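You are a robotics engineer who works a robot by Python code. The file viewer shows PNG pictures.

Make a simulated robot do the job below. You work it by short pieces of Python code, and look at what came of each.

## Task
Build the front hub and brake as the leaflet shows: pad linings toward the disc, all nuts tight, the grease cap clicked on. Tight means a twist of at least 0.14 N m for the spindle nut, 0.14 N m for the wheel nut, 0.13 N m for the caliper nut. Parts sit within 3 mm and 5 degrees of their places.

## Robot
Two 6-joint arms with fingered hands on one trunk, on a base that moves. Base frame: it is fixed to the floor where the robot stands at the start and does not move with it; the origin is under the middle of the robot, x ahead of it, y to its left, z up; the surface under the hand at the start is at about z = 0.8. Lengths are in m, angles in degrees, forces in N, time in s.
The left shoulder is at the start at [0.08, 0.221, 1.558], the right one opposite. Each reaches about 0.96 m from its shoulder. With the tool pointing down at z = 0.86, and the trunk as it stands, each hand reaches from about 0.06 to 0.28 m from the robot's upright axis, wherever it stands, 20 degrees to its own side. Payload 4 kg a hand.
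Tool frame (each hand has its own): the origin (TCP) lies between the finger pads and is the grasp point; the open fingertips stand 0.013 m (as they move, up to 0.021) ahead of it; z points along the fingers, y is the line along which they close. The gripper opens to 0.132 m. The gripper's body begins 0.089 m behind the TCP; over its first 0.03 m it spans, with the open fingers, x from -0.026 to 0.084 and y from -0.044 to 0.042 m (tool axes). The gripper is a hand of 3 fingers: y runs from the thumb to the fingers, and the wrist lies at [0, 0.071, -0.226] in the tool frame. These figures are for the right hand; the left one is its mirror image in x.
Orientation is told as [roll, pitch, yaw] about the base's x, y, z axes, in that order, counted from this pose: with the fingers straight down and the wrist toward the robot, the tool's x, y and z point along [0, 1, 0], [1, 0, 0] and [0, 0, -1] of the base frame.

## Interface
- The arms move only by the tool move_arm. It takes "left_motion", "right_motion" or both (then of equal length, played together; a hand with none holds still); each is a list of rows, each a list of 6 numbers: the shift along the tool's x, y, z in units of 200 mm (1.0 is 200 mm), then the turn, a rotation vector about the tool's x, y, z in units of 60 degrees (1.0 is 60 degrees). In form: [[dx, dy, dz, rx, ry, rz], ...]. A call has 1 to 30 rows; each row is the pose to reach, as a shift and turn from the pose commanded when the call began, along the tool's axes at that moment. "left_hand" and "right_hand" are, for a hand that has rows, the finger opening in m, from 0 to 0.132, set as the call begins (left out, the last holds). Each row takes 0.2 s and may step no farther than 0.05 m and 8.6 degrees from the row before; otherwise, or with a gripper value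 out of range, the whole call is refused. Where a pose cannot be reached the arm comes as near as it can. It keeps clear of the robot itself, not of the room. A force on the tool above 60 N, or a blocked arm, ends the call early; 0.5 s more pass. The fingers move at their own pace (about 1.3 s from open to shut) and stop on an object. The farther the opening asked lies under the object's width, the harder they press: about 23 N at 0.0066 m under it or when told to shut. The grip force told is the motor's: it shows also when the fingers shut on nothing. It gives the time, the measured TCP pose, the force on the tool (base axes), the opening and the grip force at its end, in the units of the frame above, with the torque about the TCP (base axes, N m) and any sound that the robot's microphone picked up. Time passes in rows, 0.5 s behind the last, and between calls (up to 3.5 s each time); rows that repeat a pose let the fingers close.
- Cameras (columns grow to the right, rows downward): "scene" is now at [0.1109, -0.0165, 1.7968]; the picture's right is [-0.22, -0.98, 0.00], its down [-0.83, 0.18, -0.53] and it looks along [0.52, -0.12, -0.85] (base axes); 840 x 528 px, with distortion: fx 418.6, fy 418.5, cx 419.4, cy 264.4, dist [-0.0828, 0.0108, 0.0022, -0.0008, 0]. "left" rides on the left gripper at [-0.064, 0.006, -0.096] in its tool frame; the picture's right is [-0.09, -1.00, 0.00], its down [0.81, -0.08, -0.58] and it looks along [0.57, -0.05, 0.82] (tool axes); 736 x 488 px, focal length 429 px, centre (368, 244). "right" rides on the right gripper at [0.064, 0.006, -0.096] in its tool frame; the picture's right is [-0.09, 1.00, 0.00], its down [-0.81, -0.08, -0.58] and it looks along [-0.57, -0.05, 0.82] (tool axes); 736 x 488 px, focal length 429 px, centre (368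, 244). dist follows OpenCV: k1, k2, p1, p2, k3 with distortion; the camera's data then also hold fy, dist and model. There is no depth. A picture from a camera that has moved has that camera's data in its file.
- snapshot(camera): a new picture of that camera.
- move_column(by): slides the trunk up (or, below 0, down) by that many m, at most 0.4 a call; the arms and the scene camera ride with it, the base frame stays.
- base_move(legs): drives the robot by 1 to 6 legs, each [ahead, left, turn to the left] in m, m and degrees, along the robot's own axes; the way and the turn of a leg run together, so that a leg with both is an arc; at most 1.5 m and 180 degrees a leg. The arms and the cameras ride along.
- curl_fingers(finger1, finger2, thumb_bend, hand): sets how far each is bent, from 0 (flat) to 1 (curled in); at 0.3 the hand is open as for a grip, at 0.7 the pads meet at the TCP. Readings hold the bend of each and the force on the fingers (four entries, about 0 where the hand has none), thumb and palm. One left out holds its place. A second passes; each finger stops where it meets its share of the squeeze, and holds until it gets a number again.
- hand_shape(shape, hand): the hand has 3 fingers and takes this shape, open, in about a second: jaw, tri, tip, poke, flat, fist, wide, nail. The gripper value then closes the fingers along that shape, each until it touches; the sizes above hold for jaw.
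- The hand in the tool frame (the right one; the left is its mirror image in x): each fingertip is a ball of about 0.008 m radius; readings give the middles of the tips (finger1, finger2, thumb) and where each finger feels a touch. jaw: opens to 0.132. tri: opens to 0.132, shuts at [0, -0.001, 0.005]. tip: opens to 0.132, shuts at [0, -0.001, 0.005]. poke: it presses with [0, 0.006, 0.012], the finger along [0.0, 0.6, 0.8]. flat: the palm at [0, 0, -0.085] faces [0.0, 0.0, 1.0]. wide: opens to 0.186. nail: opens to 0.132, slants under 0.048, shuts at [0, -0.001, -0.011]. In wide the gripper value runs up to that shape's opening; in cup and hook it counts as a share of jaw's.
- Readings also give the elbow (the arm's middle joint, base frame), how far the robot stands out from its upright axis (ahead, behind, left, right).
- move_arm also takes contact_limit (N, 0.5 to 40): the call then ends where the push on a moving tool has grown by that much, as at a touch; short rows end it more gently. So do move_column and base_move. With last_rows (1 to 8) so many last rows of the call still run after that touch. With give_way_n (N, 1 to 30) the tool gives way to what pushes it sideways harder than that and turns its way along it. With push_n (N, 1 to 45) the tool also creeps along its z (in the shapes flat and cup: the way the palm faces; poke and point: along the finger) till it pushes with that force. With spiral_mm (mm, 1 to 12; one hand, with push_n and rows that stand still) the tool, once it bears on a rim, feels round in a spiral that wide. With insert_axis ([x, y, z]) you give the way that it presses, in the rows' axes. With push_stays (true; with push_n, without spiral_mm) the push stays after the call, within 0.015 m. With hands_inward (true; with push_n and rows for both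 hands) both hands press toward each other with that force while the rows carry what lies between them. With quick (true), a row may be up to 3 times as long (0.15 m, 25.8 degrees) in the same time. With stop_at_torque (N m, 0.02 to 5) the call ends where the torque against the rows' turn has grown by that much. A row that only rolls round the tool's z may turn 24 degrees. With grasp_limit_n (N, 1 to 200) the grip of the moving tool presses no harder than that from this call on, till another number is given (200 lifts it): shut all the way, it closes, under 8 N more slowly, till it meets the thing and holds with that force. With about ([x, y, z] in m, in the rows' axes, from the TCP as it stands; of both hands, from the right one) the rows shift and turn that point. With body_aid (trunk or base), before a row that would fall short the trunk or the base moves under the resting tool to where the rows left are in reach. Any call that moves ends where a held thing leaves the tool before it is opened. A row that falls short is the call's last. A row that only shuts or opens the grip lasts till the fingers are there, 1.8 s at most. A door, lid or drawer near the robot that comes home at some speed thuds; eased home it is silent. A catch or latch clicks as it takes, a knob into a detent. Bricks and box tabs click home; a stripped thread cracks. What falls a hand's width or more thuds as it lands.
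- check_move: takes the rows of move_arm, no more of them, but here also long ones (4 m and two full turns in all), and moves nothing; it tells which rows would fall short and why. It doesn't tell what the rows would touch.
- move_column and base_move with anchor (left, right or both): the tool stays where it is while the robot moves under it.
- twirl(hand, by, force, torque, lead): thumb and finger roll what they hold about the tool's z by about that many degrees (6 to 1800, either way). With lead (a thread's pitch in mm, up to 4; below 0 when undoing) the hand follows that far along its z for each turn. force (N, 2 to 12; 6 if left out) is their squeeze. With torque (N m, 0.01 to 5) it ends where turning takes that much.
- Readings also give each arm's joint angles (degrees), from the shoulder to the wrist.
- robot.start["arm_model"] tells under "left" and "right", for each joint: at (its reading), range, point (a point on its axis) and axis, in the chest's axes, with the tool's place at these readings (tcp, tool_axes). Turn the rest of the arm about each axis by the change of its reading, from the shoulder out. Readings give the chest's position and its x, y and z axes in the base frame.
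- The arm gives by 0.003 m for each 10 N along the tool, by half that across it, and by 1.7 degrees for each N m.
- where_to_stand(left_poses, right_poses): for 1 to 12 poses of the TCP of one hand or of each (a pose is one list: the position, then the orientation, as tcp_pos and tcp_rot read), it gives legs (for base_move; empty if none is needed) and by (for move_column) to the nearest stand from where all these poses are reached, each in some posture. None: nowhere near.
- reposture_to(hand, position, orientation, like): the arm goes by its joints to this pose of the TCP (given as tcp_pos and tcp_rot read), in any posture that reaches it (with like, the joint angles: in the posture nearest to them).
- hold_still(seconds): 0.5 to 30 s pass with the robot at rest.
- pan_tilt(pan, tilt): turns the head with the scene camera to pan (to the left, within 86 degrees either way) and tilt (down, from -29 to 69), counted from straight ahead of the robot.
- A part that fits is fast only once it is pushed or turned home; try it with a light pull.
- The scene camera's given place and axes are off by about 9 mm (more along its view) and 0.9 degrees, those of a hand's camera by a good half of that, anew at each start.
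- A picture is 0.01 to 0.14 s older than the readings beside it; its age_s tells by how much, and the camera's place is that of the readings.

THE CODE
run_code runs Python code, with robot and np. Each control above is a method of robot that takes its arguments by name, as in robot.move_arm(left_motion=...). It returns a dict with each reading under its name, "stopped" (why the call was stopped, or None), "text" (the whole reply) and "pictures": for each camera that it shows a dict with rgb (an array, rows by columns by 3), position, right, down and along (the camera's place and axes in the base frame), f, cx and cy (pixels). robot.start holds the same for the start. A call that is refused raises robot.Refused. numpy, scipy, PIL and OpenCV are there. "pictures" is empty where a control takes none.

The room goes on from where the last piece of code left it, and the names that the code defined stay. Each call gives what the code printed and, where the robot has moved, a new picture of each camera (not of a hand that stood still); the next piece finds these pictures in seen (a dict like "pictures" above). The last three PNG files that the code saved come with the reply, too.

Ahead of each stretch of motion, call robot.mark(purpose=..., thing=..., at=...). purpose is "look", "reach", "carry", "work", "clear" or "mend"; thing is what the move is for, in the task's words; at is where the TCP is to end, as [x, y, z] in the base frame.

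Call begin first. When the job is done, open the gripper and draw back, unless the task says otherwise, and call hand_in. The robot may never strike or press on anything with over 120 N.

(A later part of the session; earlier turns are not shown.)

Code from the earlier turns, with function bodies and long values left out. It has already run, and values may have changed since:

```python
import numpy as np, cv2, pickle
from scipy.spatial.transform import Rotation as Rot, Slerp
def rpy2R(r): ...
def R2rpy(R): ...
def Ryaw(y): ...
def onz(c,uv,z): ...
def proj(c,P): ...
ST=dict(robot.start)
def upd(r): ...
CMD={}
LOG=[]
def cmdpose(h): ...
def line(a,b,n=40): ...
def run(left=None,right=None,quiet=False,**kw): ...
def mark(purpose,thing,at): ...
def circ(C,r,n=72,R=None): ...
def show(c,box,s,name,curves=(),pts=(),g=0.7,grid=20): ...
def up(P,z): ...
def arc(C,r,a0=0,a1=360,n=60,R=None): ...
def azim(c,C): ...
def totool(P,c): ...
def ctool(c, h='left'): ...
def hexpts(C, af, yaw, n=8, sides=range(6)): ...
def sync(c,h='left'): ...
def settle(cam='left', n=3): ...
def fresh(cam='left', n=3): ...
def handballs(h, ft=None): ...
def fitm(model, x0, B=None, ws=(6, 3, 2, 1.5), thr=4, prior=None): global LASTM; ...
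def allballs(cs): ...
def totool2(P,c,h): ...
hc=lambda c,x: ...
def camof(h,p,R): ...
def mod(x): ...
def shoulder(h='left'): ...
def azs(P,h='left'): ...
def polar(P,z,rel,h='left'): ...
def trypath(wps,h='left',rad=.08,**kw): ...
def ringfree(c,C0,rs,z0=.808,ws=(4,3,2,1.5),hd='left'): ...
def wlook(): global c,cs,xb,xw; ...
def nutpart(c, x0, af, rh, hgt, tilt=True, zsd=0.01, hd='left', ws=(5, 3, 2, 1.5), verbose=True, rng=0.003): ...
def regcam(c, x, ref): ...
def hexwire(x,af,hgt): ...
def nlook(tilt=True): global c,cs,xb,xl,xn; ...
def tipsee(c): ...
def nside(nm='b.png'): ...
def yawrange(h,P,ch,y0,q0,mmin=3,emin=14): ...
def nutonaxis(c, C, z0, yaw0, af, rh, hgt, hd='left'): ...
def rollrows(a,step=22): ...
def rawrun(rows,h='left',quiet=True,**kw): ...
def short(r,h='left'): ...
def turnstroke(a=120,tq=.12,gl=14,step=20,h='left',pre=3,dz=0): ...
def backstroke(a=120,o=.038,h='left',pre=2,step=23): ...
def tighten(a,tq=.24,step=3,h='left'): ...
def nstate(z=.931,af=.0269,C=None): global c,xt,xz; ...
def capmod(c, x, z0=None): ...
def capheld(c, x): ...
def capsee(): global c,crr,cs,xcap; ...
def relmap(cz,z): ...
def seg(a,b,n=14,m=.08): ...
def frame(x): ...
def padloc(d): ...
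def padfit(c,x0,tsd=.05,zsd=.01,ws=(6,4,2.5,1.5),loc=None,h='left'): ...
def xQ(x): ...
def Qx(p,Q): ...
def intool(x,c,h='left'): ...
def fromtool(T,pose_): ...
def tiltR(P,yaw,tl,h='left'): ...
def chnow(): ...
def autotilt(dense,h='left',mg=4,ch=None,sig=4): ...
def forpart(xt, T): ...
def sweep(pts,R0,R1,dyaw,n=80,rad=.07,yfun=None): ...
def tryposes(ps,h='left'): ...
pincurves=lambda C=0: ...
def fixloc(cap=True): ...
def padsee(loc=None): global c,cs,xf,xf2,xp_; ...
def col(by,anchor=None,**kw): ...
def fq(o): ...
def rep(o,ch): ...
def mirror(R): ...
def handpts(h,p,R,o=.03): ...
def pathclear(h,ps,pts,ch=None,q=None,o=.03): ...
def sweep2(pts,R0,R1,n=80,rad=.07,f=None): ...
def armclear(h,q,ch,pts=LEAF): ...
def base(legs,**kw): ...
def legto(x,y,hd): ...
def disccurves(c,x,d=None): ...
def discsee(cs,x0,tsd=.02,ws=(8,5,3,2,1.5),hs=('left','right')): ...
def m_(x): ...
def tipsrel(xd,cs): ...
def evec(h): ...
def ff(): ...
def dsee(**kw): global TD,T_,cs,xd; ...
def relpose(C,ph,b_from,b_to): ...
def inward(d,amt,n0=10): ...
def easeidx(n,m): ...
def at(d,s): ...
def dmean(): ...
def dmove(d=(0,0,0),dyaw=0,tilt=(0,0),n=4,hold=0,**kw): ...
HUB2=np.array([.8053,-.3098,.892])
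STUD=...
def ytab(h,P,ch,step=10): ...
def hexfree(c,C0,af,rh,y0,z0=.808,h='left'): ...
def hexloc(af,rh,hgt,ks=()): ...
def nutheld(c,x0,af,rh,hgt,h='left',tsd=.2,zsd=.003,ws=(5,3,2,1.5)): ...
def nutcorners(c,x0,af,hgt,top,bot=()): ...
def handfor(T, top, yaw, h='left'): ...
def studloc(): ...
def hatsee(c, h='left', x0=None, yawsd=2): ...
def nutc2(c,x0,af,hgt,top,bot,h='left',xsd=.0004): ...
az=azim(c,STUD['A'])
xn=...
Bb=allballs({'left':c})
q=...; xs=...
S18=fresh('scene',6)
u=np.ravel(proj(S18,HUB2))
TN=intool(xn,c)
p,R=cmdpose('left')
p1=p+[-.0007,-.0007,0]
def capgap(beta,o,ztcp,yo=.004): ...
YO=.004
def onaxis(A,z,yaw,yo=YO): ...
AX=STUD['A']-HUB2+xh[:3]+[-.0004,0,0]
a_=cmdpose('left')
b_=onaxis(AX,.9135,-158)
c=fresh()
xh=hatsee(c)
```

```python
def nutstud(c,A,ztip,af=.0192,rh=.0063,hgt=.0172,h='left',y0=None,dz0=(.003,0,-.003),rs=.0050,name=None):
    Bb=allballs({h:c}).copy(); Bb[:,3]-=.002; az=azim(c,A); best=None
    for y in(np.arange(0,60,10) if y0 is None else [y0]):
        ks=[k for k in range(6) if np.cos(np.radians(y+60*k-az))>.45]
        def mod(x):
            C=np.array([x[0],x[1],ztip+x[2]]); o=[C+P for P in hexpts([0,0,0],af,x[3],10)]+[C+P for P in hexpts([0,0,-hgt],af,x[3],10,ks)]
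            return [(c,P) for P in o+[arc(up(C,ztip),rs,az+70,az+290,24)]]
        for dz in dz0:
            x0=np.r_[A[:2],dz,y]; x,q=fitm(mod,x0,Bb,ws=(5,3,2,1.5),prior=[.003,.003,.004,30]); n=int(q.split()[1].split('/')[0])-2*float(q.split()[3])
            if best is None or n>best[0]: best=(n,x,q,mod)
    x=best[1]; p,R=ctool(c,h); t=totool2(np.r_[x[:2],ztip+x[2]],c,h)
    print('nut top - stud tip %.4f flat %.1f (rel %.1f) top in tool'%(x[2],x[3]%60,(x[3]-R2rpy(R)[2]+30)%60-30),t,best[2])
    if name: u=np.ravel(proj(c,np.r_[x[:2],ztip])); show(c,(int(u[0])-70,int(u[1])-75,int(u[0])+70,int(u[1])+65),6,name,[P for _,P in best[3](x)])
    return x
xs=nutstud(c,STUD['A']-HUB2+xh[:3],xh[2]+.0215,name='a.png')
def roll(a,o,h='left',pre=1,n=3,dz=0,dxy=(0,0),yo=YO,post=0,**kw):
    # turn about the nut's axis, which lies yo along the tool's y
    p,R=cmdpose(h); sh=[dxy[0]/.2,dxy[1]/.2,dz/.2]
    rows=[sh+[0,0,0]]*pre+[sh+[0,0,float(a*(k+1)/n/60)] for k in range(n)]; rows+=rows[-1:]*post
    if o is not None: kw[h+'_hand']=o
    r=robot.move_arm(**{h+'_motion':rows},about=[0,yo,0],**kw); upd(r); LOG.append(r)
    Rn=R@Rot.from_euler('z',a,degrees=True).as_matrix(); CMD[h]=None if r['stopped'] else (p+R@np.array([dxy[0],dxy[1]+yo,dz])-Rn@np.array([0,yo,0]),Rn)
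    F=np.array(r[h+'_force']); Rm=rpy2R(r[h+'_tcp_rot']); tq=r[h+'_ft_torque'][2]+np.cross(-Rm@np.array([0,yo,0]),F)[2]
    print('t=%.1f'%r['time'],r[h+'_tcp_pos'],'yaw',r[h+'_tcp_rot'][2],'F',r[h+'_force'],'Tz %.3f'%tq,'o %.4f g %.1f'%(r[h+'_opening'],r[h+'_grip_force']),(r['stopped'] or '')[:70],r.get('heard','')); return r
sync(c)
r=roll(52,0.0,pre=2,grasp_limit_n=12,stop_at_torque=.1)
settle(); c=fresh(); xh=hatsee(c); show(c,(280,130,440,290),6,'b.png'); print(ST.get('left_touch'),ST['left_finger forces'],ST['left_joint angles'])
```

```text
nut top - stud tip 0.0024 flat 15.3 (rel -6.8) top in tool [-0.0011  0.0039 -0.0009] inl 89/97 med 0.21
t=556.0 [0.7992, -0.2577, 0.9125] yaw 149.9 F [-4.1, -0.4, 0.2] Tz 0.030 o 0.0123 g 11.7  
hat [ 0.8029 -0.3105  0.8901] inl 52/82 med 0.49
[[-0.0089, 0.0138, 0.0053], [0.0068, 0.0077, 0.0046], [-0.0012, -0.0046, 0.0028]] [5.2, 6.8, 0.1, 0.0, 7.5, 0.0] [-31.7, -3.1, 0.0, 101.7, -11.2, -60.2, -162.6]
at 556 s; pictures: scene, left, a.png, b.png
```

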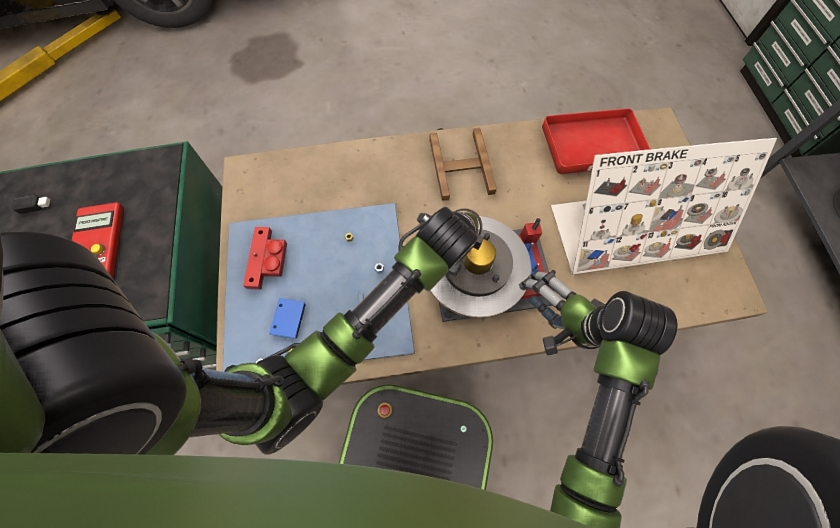

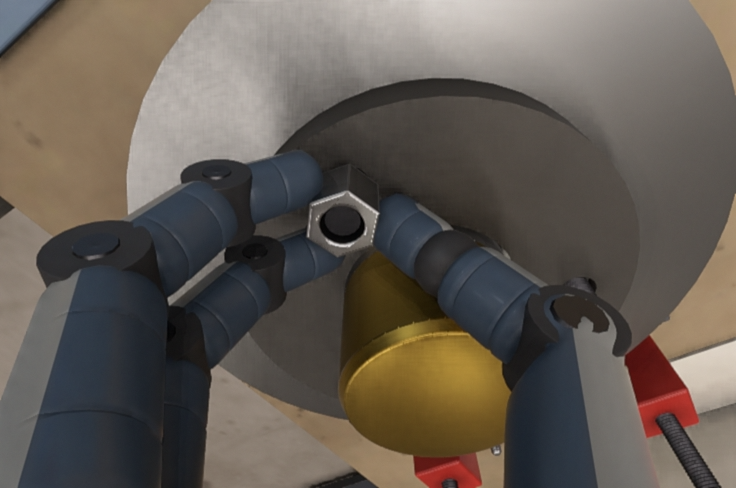

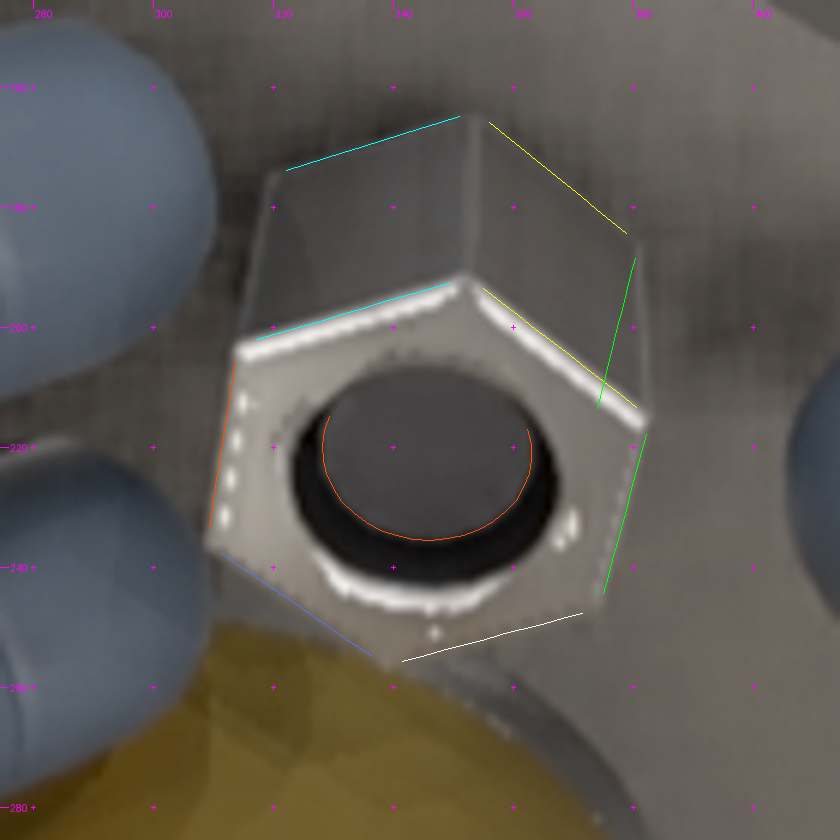

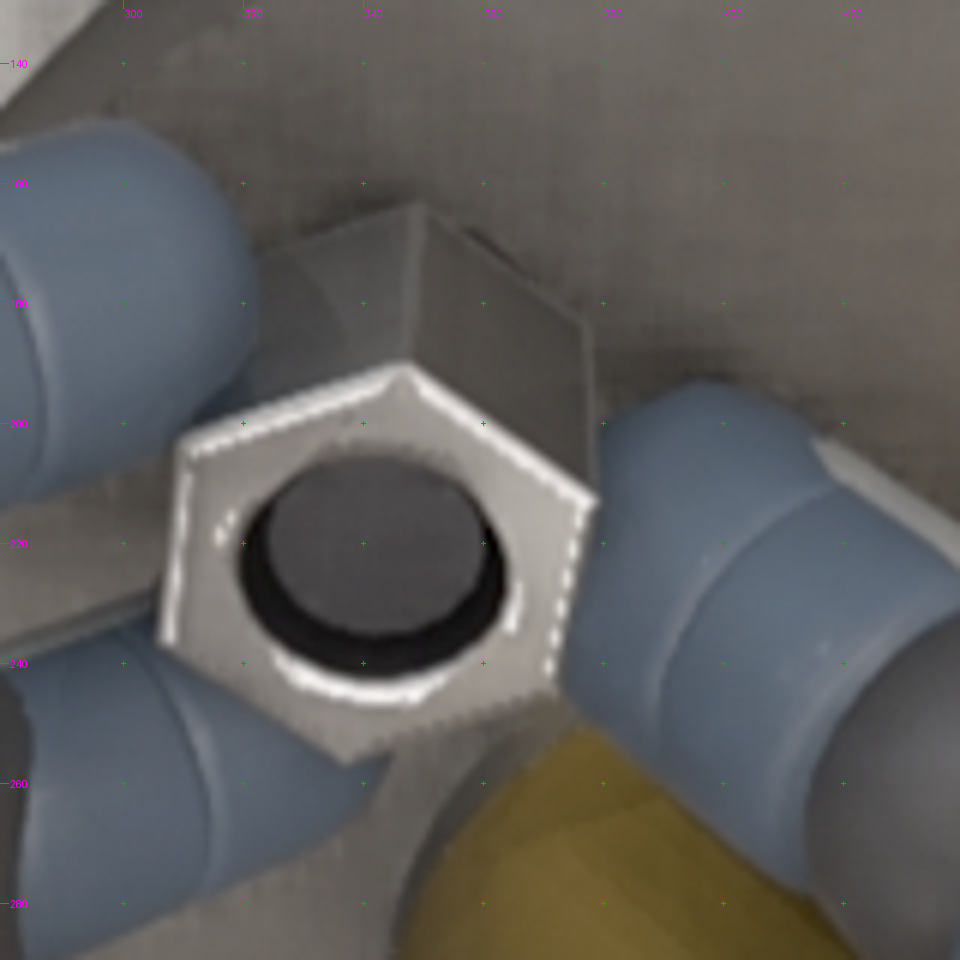

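```python
def cycles(n,h='left',a=53,tq=.09,gl=12,dz=0,dxy=(0,0),o=.028,yo=YO):
    # from the end of a stroke: open, swing back, close, turn
    for i in range(n):
        r=roll(-a,o,h,pre=1,dz=dz,dxy=dxy if i==0 else (0,0),yo=yo)
        if r['stopped']: return r
        r=roll(a,0.0,h,pre=1,grasp_limit_n=gl,stop_at_torque=tq,yo=yo)
        if r['stopped']: return r
    return r
def nlook(A0='A',h='left',name='a.png',**kw):
    global c,xh,xs
    settle(h); c=fresh(h); xh=hatsee(c,h); xs=nutstud(c,STUD[A0]-HUB2+xh[:3],xh[2]+.0215,h=h,name=name,**kw); print(ST.get(h+'_touch'),ST[h+'_finger forces'])
r=cycles(5,dxy=(-.001,.0005),dz=.0002); nlook()
```

```text
t=557.4 [0.8007, -0.2525, 0.9132] yaw -156.8 F [-0.1, -0.4, 0.2] Tz 0.019 o 0.0284 g 0.0  
t=559.8 [0.8, -0.2593, 0.9124] yaw 150.4 F [-3.1, -2.6, 1.0] Tz 0.095 o 0.0110 g 12.6 stopped in row 4 (left hand): the torque grew by the amount asked; the 
hat [ 0.8046 -0.3099  0.8916] inl 50/86 med 0.58
nut top - stud tip 0.0018 flat 13.7 (rel -16.7) top in tool [-0.0037  0.0043 -0.0013] inl 75/88 med 0.23
[[-0.01, 0.0116, 0.0047], [0.0063, 0.0063, -0.0004], [-0.002, -0.005, 0.0019]] [7.6, 6.0, 0.0, 0.0, 9.9, 0.0]
at 560 s; pictures: scene, a.png
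```

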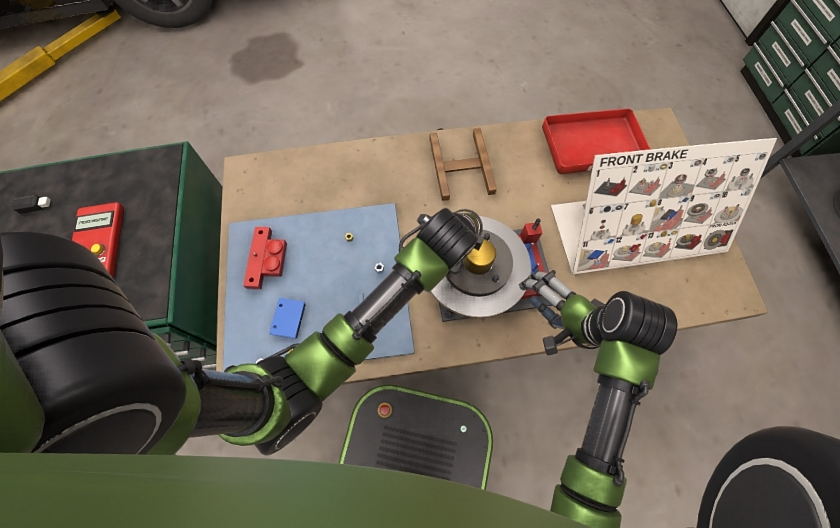

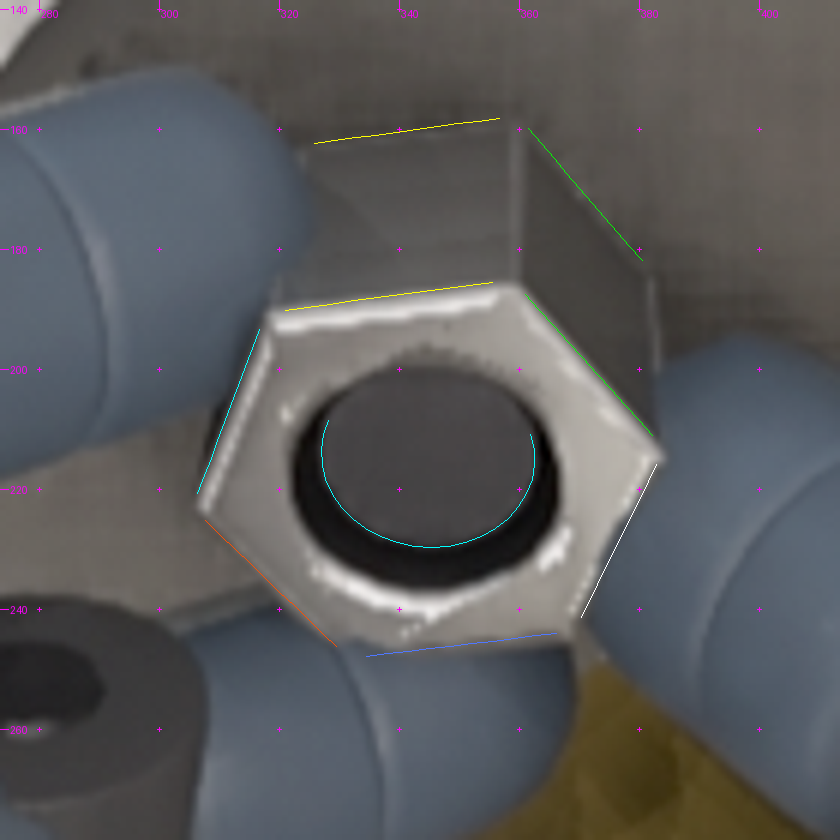

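```python
print(LOG[-1]['stopped'])
AX=np.r_[xs[:2],0]; sync(c)
r=roll(-52,.028,pre=1,dxy=(-.0028,0))
nlook(); print(ST['left_fingertips'])
```

```text
stopped in row 4 (left hand): the torque grew by the amount asked; the commanded pose is now the measured one
t=561.2 [0.7998, -0.2526, 0.9131] yaw -157.6 F [-0.1, -0.3, -0.8] Tz -0.031 o 0.0293 g 0.0  
hat [ 0.8042 -0.3101  0.8897] inl 58/94 med 0.51
nut top - stud tip 0.0021 flat 7.8 (rel -14.6) top in tool [ 0.0001  0.0036 -0.0008] inl 96/107 med 0.29
[[-0.01, 0.0116, 0.0047], [0.0063, 0.0063, -0.0004], [-0.002, -0.005, 0.0019]] [0.1, 0.0, 0.0, 0.0, 0.1, 0.0]
[[-0.0114, 0.0222, 0.0046], [0.0125, 0.0236, 0.0043], [0.0001, -0.023, 0.0043]]
at 561 s; pictures: scene, left, a.png
```

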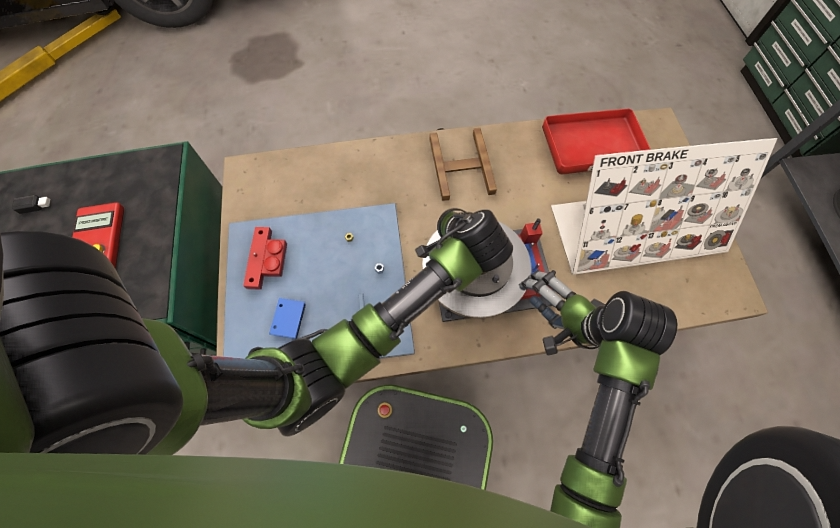

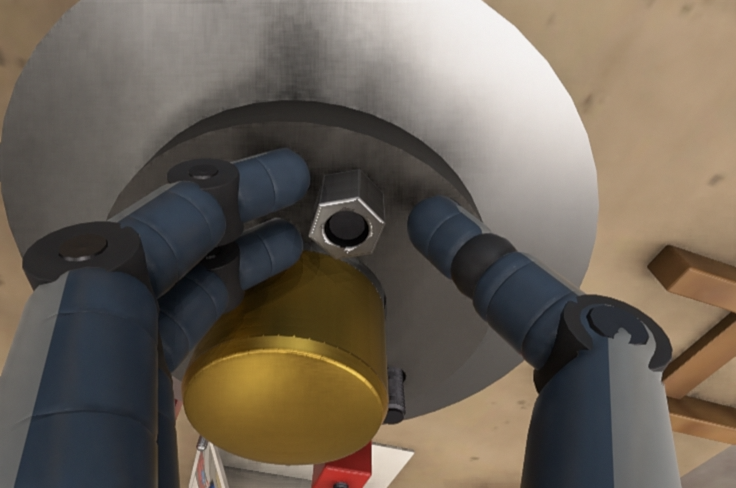

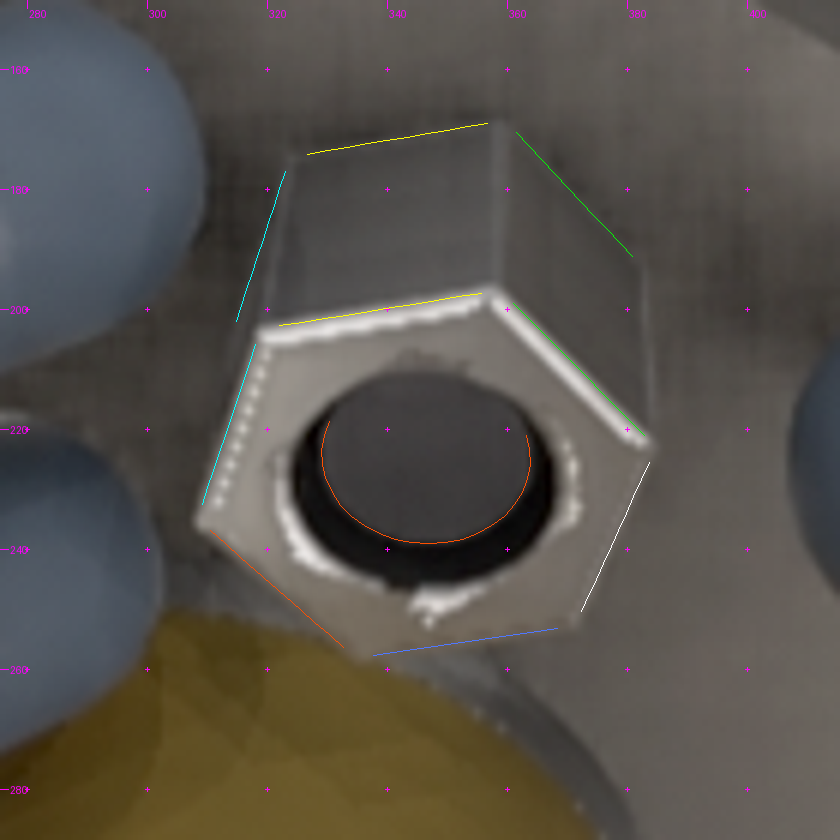

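```python
def cycles(n,h='left',a=53,tq=.09,oc=.011,dz=0,dxy=(0,0),o=.028,yo=YO,gl=200):
    for i in range(n):
        r=roll(-a,o,h,pre=1,dz=dz,dxy=dxy if i==0 else (0,0),yo=yo)
        if r['stopped']: return r
        r=roll(a,oc,h,pre=1,grasp_limit_n=gl,stop_at_torque=tq,yo=yo)
        if r['stopped']: return r
    return r
r=roll(53,.011,pre=1,grasp_limit_n=200,stop_at_torque=.09); nlook(); print(ST['left_fingertips'])
```

```text
t=563.3 [0.8002, -0.2553, 0.9126] yaw 149.4 F [-2.9, 0.3, 0.0] Tz 0.015 o 0.0140 g 12.4  
hat [ 0.8048 -0.3092  0.8917] inl 47/80 med 0.56
nut top - stud tip 0.0017 flat 17.8 (rel -11.6) top in tool [ 0.      0.0036 -0.001 ] inl 81/93 med 0.23
[[-0.0086, 0.0115, 0.0056], [0.0069, 0.0093, 0.0043], [-0.0006, -0.0058, 0.003]] [7.8, 4.5, 0.0, 0.0, 8.2, 0.0]
[[-0.0123, 0.0165, 0.0051], [0.0122, 0.0128, 0.0036], [0.0003, -0.0127, 0.0034]]
at 563 s; pictures: scene, left, a.png
```

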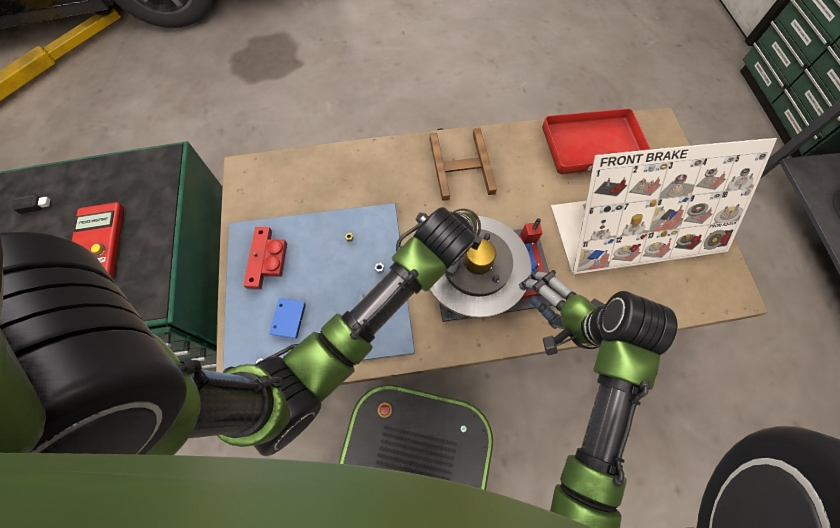

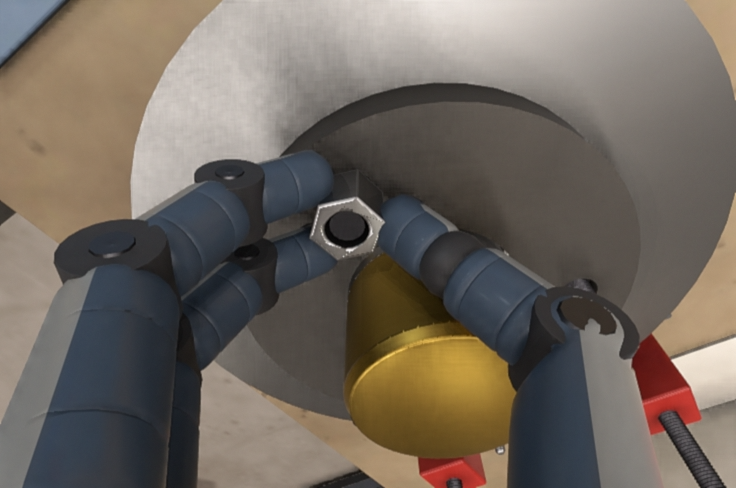

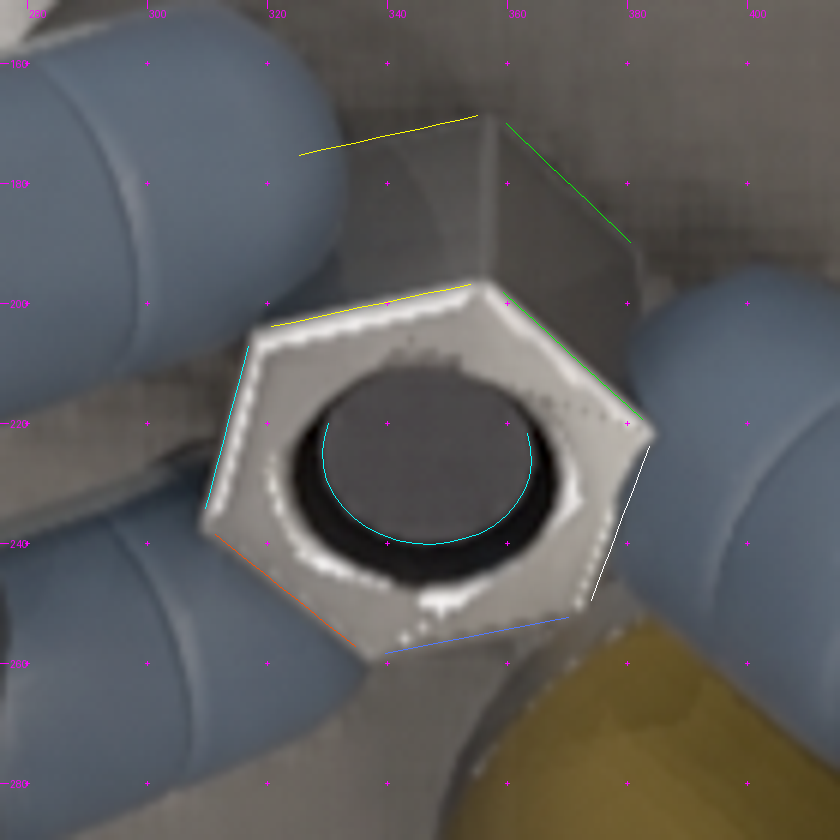

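```python
r=cycles(8,dz=.0003,oc=.012); nlook()
```

```text
t=565.5 [0.799, -0.2518, 0.9117] yaw -157.5 F [0.8, -1.1, 0.0] Tz 0.005 o 0.0283 g 0.0  
t=567.8 [0.8, -0.2542, 0.9112] yaw 149.2 F [-1.3, 1.9, 0.6] Tz 0.014 o 0.0142 g 8.7  
t=570.0 [0.8017, -0.2506, 0.9131] yaw -157.5 F [-1.5, -0.7, 0.5] Tz 0.060 o 0.0295 g 0.0  
t=572.3 [0.8018, -0.2538, 0.9115] yaw 149.4 F [-1.1, 3.0, 0.8] Tz 0.038 o 0.0144 g 10.9  
t=574.5 [0.7998, -0.252, 0.9119] yaw -157.6 F [-0.3, 0.0, -0.4] Tz 0.010 o 0.0277 g 0.0  
t=576.4 [0.8001, -0.2547, 0.9111] yaw 149.3 F [-0.4, 1.9, 0.2] Tz 0.036 o 0.0161 g 10.5  
t=578.6 [0.8009, -0.2513, 0.9116] yaw -157.5 F [-0.4, 0.2, 0.0] Tz -0.029 o 0.0278 g 0.0  
t=580.9 [0.7998, -0.2556, 0.9122] yaw 149.2 F [-3.1, 2.3, 0.6] Tz 0.022 o 0.0161 g 15.0  
t=583.5 [0.8007, -0.2529, 0.9101] yaw -157.6 F [0.0, 0.3, -0.7] Tz -0.009 o 0.0273 g 0.1  
t=585.7 [0.8003, -0.2549, 0.9104] yaw 149.5 F [-1.6, 1.4, 0.0] Tz 0.042 o 0.0134 g 6.5  
t=587.9 [0.8005, -0.2524, 0.9108] yaw -157.6 F [-0.6, 0.1, -0.5] Tz -0.029 o 0.0272 g 0.0  
t=590.2 [0.7989, -0.2552, 0.911] yaw 149.3 F [-3.8, 0.3, 0.3] Tz 0.023 o 0.0137 g 8.5  
t=592.4 [0.8006, -0.2525, 0.9096] yaw -157.7 F [-0.1, -0.3, 0.5] Tz -0.011 o 0.0277 g 0.0  
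t=594.2 [0.799, -0.2542, 0.9086] yaw 149.5 F [-1.4, 2.4, 0.3] Tz 0.005 o 0.0154 g 9.7  
t=596.5 [0.8, -0.2514, 0.9091] yaw -157.7 F [0.0, 0.4, -0.5] Tz 0.021 o 0.0271 g 0.1  
t=598.3 [0.8007, -0.2548, 0.9097] yaw 149.3 F [0.6, 3.1, -0.7] Tz 0.052 o 0.0152 g 13.9  
hat [ 0.8049 -0.3093  0.8916] inl 45/84 med 0.56
nut top - stud tip -0.0018 flat 29.8 (rel 0.5) top in tool [ 0.0019  0.0036 -0.0008] inl 55/78 med 0.39
[[-0.0065, 0.0111, 0.0042], [0.0073, 0.0103, 0.0029], [-0.0003, -0.0061, 0.0022]] [8.6, 7.9, 0.0, 0.0, 10.5, 0.0]
at 598 s; pictures: scene, left, a.png
```

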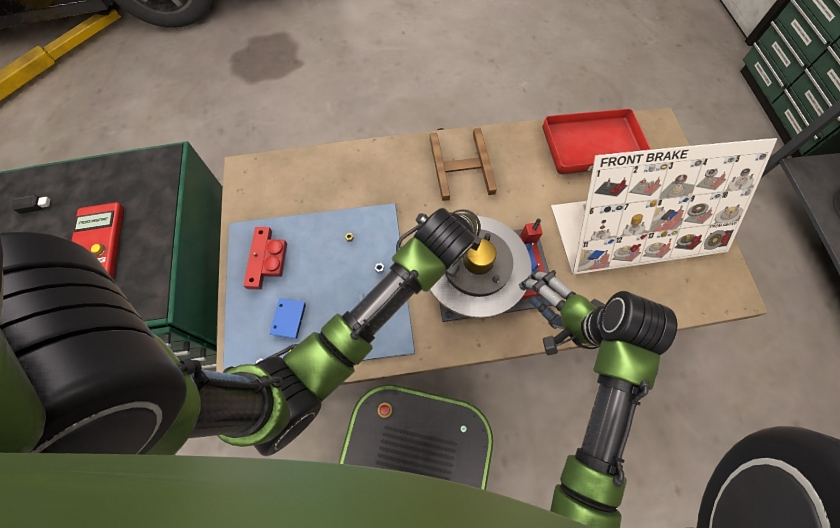

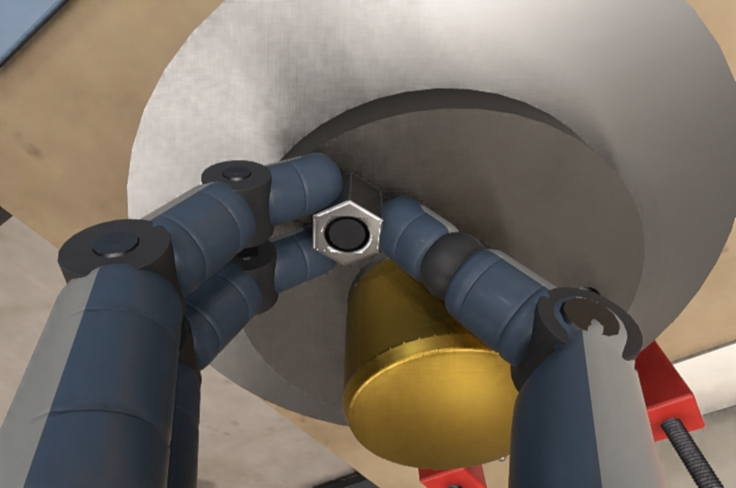

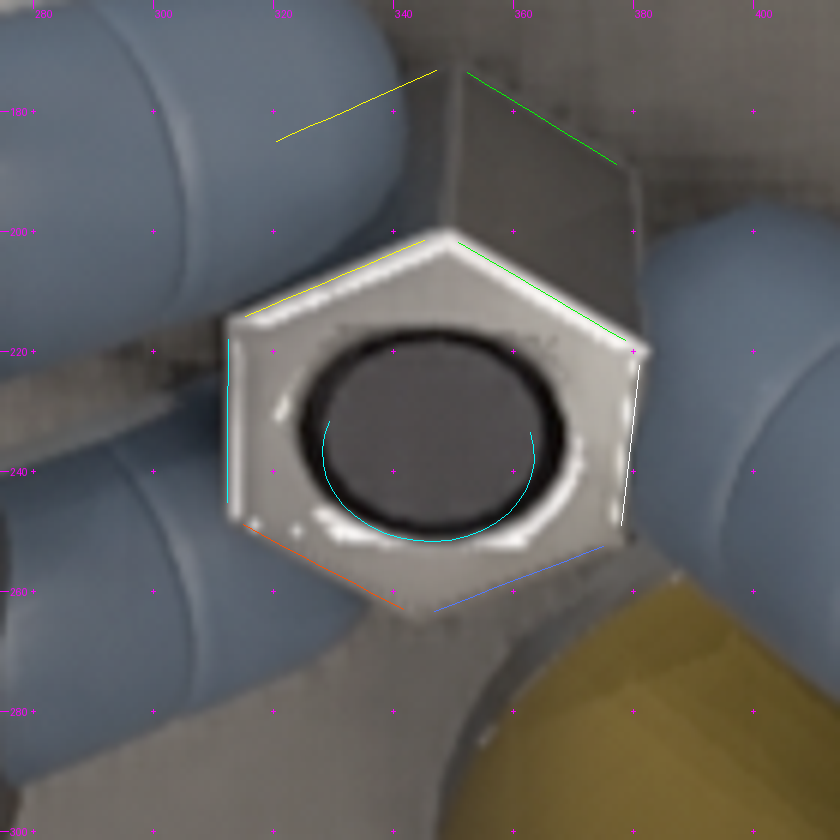

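```python
r=cycles(10,dz=.00012,oc=.012,dxy=(.0008,0),a=54); nlook(dz0=(-.001,-.003))
```

```text
t=600.6 [0.8003, -0.2529, 0.91] yaw -156.7 F [0.5, 0.6, -0.1] Tz -0.029 o 0.0275 g 0.0  
t=602.4 [0.7997, -0.2552, 0.9096] yaw 149.5 F [0.3, 2.4, 0.0] Tz 0.019 o 0.0140 g 8.5  
t=604.6 [0.8005, -0.2515, 0.91] yaw -156.4 F [-0.4, 0.1, 0.5] Tz 0.021 o 0.0285 g 0.1  
t=606.4 [0.7998, -0.2548, 0.9085] yaw 149.5 F [0.0, 2.6, 0.1] Tz 0.009 o 0.0140 g 7.6  
t=608.7 [0.7979, -0.253, 0.9099] yaw -156.7 F [0.1, -0.3, 0.0] Tz 0.019 o 0.0282 g 0.1  
t=610.7 [0.7987, -0.2547, 0.9103] yaw 149.5 F [1.5, 1.8, 0.1] Tz 0.029 o 0.0151 g 10.5  
t=613.0 [0.7997, -0.2523, 0.9101] yaw -156.5 F [-0.3, -0.4, 0.0] Tz -0.011 o 0.0277 g 0.1  
t=615.0 [0.7989, -0.2568, 0.909] yaw 149.6 F [-0.7, 2.4, -0.8] Tz 0.037 o 0.0143 g 9.2  
t=617.3 [0.7996, -0.2535, 0.9083] yaw -156.5 F [-0.1, -0.5, -0.4] Tz -0.022 o 0.0264 g 0.0  
t=619.1 [0.7994, -0.2565, 0.9096] yaw 149.4 F [0.1, 0.2, 0.2] Tz 0.021 o 0.0135 g 4.7  
t=621.5 [0.799, -0.2528, 0.9081] yaw -156.6 F [0.3, -0.3, 0.0] Tz -0.052 o 0.0284 g 0.0  
t=623.5 [0.7996, -0.2545, 0.9088] yaw 149.4 F [-0.2, 4.5, 0.1] Tz 0.065 o 0.0153 g 11.0  
t=626.6 [0.7992, -0.2525, 0.9094] yaw -156.5 F [-0.3, -0.1, 0.1] Tz 0.030 o 0.0287 g 0.0  
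t=628.9 [0.7989, -0.2545, 0.9094] yaw 149.1 F [-1.7, 4.9, 0.0] Tz 0.013 o 0.0138 g 9.2  
t=631.5 [0.7993, -0.253, 0.9102] yaw -156.6 F [-0.2, 0.0, 1.0] Tz -0.010 o 0.0286 g 0.0  
t=633.6 [0.7991, -0.2557, 0.9097] yaw 149.7 F [0.1, 1.8, 0.7] Tz 0.026 o 0.0150 g 10.3  
t=635.8 [0.7999, -0.2522, 0.909] yaw -156.7 F [-0.9, 0.2, -0.4] Tz 0.022 o 0.0284 g 0.1  
t=637.9 [0.8003, -0.2558, 0.909] yaw 149.4 F [0.2, 3.0, 0.9] Tz 0.051 o 0.0142 g 10.3  
t=640.1 [0.7993, -0.2508, 0.9097] yaw -156.5 F [1.2, 0.0, 0.5] Tz -0.002 o 0.0286 g 0.1  
t=642.4 [0.7997, -0.2543, 0.9098] yaw 149.3 F [0.1, 2.1, 0.4] Tz 0.027 o 0.0146 g 8.6  
hat [ 0.8044 -0.3103  0.8913] inl 54/79 med 0.53
nut top - stud tip -0.0026 flat 45.6 (rel 16.2) top in tool [ 0.0003  0.0037 -0.0002] inl 66/96 med 0.32
[[-0.0071, 0.0102, 0.0054], [0.007, 0.0114, 0.0042], [0.0026, -0.0066, 0.0047]] [4.3, 3.1, 0.1, 0.0, 5.1, 0.0]
at 642 s; pictures: scene, a.png
```

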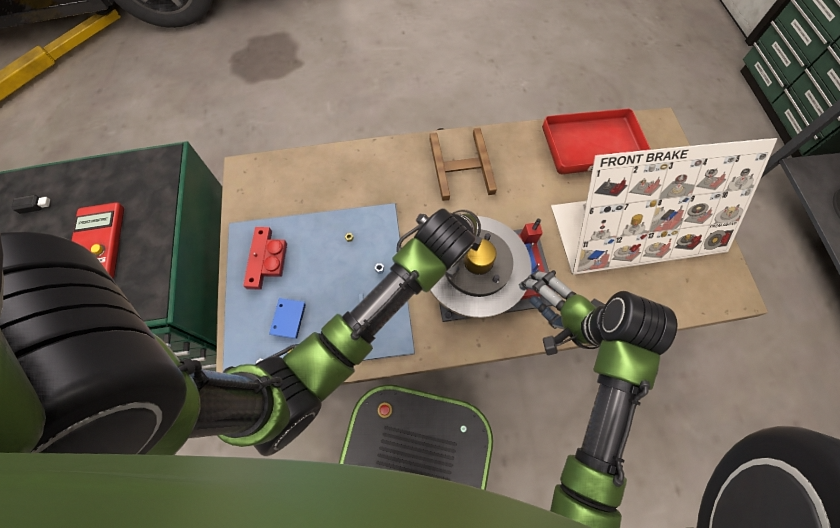

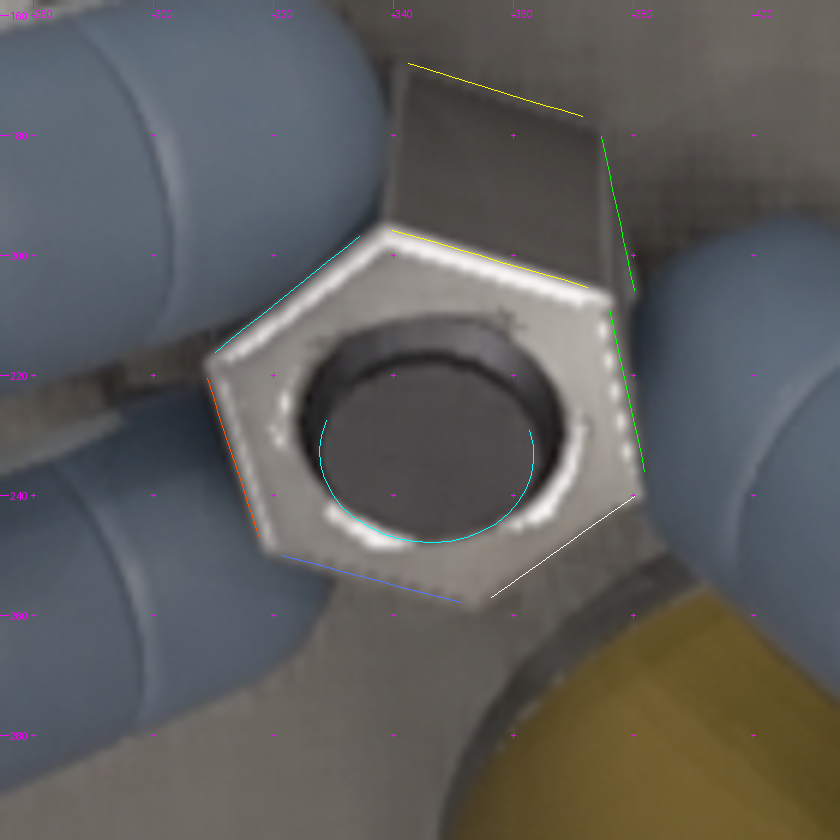

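```python
def phase(h='left',A0='A'):
    global c,xs
    settle(h); c=fresh(h,2); p,R=ctool(c,h); A=p+R@np.array([0,YO,0])
    xs=nutstud(c,A,p[2]+ZREL,h=h,dz0=(DZ0,),**NUTKW); return xs[3]%60
NUTKW={}; ZREL=.0028; DZ0=-.0028
def seatcycles(n,h='left',a=54,**kw):
    f0=phase(h)
    for i in range(n):
        r=cycles(1,h,a=a,**kw); f=phase(h); turned=(f0-f-(a-45)+15)%60+(a-60); f0=f; print('   nut turned about %.0f'%turned)
        if r['stopped'] or turned<a-20: break
    return r
r=seatcycles(9,oc=.0115,dz=.0001); nlook(dz0=(-.003,-.004))
```

```text
nut top - stud tip -0.0027 flat 44.6 (rel 15.2) top in tool [ 0.0004  0.0037 -0.0001] inl 63/93 med 0.38
t=644.6 [0.8008, -0.252, 0.9075] yaw -156.7 F [-0.2, -1.4, -0.2] Tz -0.075 o 0.0286 g 0.0  
t=646.7 [0.7989, -0.2548, 0.9077] yaw 149.5 F [-1.0, 1.3, 0.3] Tz 0.042 o 0.0166 g 14.9  
nut top - stud tip -0.0026 flat 51.7 (rel 22.4) top in tool [ 0.0002  0.0034 -0.0002] inl 67/89 med 0.39
   nut turned about 53
t=648.7 [0.7991, -0.252, 0.9085] yaw -156.3 F [-0.2, -0.8, -0.4] Tz 0.007 o 0.0277 g 0.1  
t=650.8 [0.7992, -0.2554, 0.9083] yaw 149.2 F [-2.8, 3.1, -0.2] Tz 0.025 o 0.0154 g 15.5  
nut top - stud tip -0.0030 flat 57.6 (rel 28.4) top in tool [0.0007 0.0035 0.0002] inl 72/91 med 0.31
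   nut turned about -6
hat [ 0.805  -0.3113  0.8919] inl 47/82 med 0.57
nut top - stud tip -0.0032 flat 57.5 (rel 28.3) top in tool [ 0.0003  0.0035 -0.0005] inl 67/99 med 0.49
[[-0.0086, 0.0083, 0.0043], [0.0086, 0.0085, 0.0052], [0.0002, -0.0076, 0.003]] [7.1, 4.9, 0.1, 0.0, 8.2, 0.0]
at 651 s; pictures: scene, a.png
```

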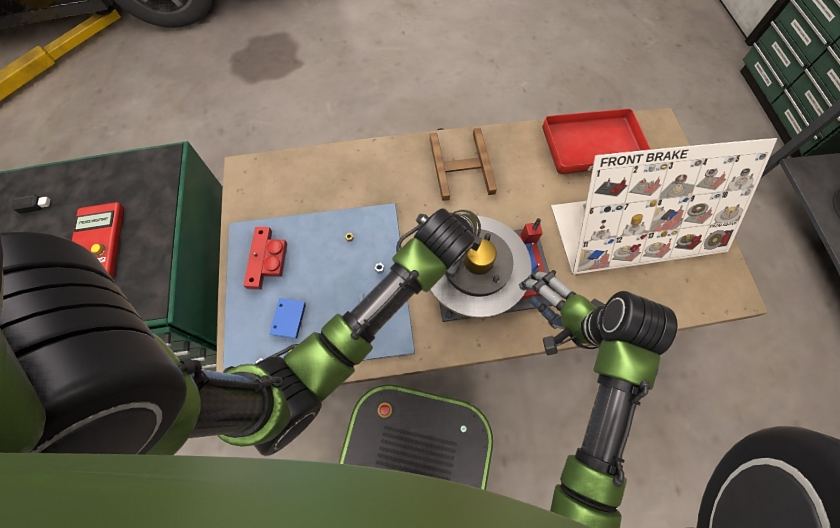

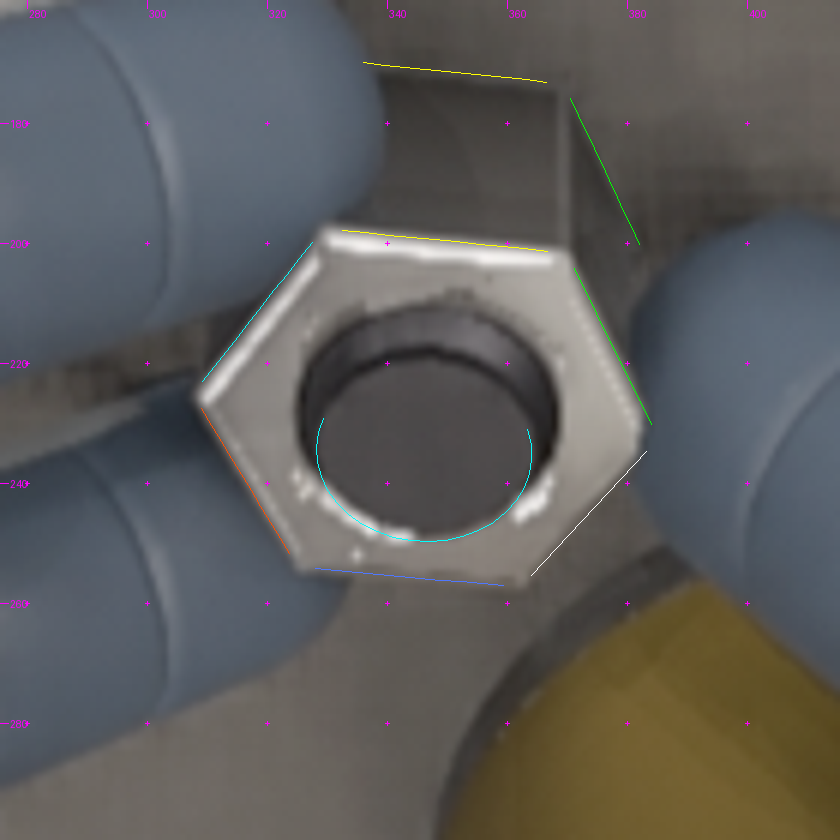

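```python
def seatcycles(n,h='left',a=54,**kw):
    f0=phase(h)
    for i in range(n):
        r=cycles(1,h,a=a,**kw); f=phase(h); lag=(f-f0+a+20)%60-20; f0=f; print('   nut lagged the hand by %.0f'%lag)
        if r['stopped'] or lag>5.5: break
    return r
DZ0=-.0035; ZREL=.0035
r=seatcycles(9,oc=.012,dz=.0001); nlook(dz0=(-.003,-.004))
```

```text
nut top - stud tip -0.0030 flat 57.6 (rel 28.4) top in tool [ 0.0003  0.0035 -0.0005] inl 67/96 med 0.37
t=653.0 [0.8001, -0.2536, 0.9089] yaw -156.6 F [0.4, -0.7, -0.2] Tz 0.027 o 0.0286 g 0.0  
t=655.1 [0.798, -0.256, 0.9074] yaw 149.3 F [-2.1, 0.1, 0.0] Tz 0.006 o 0.0174 g 20.7  
nut top - stud tip -0.0031 flat 9.0 (rel -20.3) top in tool [-0.0008  0.0033 -0.0004] inl 67/85 med 0.35
   nut lagged the hand by 5
t=657.3 [0.7986, -0.2524, 0.908] yaw -156.7 F [0.2, -0.2, 0.4] Tz -0.001 o 0.0271 g 0.0  
t=659.2 [0.8002, -0.2543, 0.909] yaw 149.3 F [0.2, 3.7, -0.1] Tz 0.023 o 0.0143 g 9.4  
nut top - stud tip -0.0033 flat 20.7 (rel -8.5) top in tool [-0.0004  0.0031 -0.0002] inl 59/89 med 0.30
   nut lagged the hand by 6
hat [ 0.8045 -0.3096  0.8904] inl 45/81 med 0.58
nut top - stud tip -0.0035 flat 21.7 (rel -7.5) top in tool [-0.0004  0.0031  0.0001] inl 59/87 med 0.31
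[[-0.0082, 0.0107, 0.005], [0.0067, 0.0072, 0.0041], [-0.0008, -0.0069, 0.003]] [7.1, 3.0, 0.1, 0.1, 6.5, 0.0]
at 659 s; pictures: scene, a.png
```

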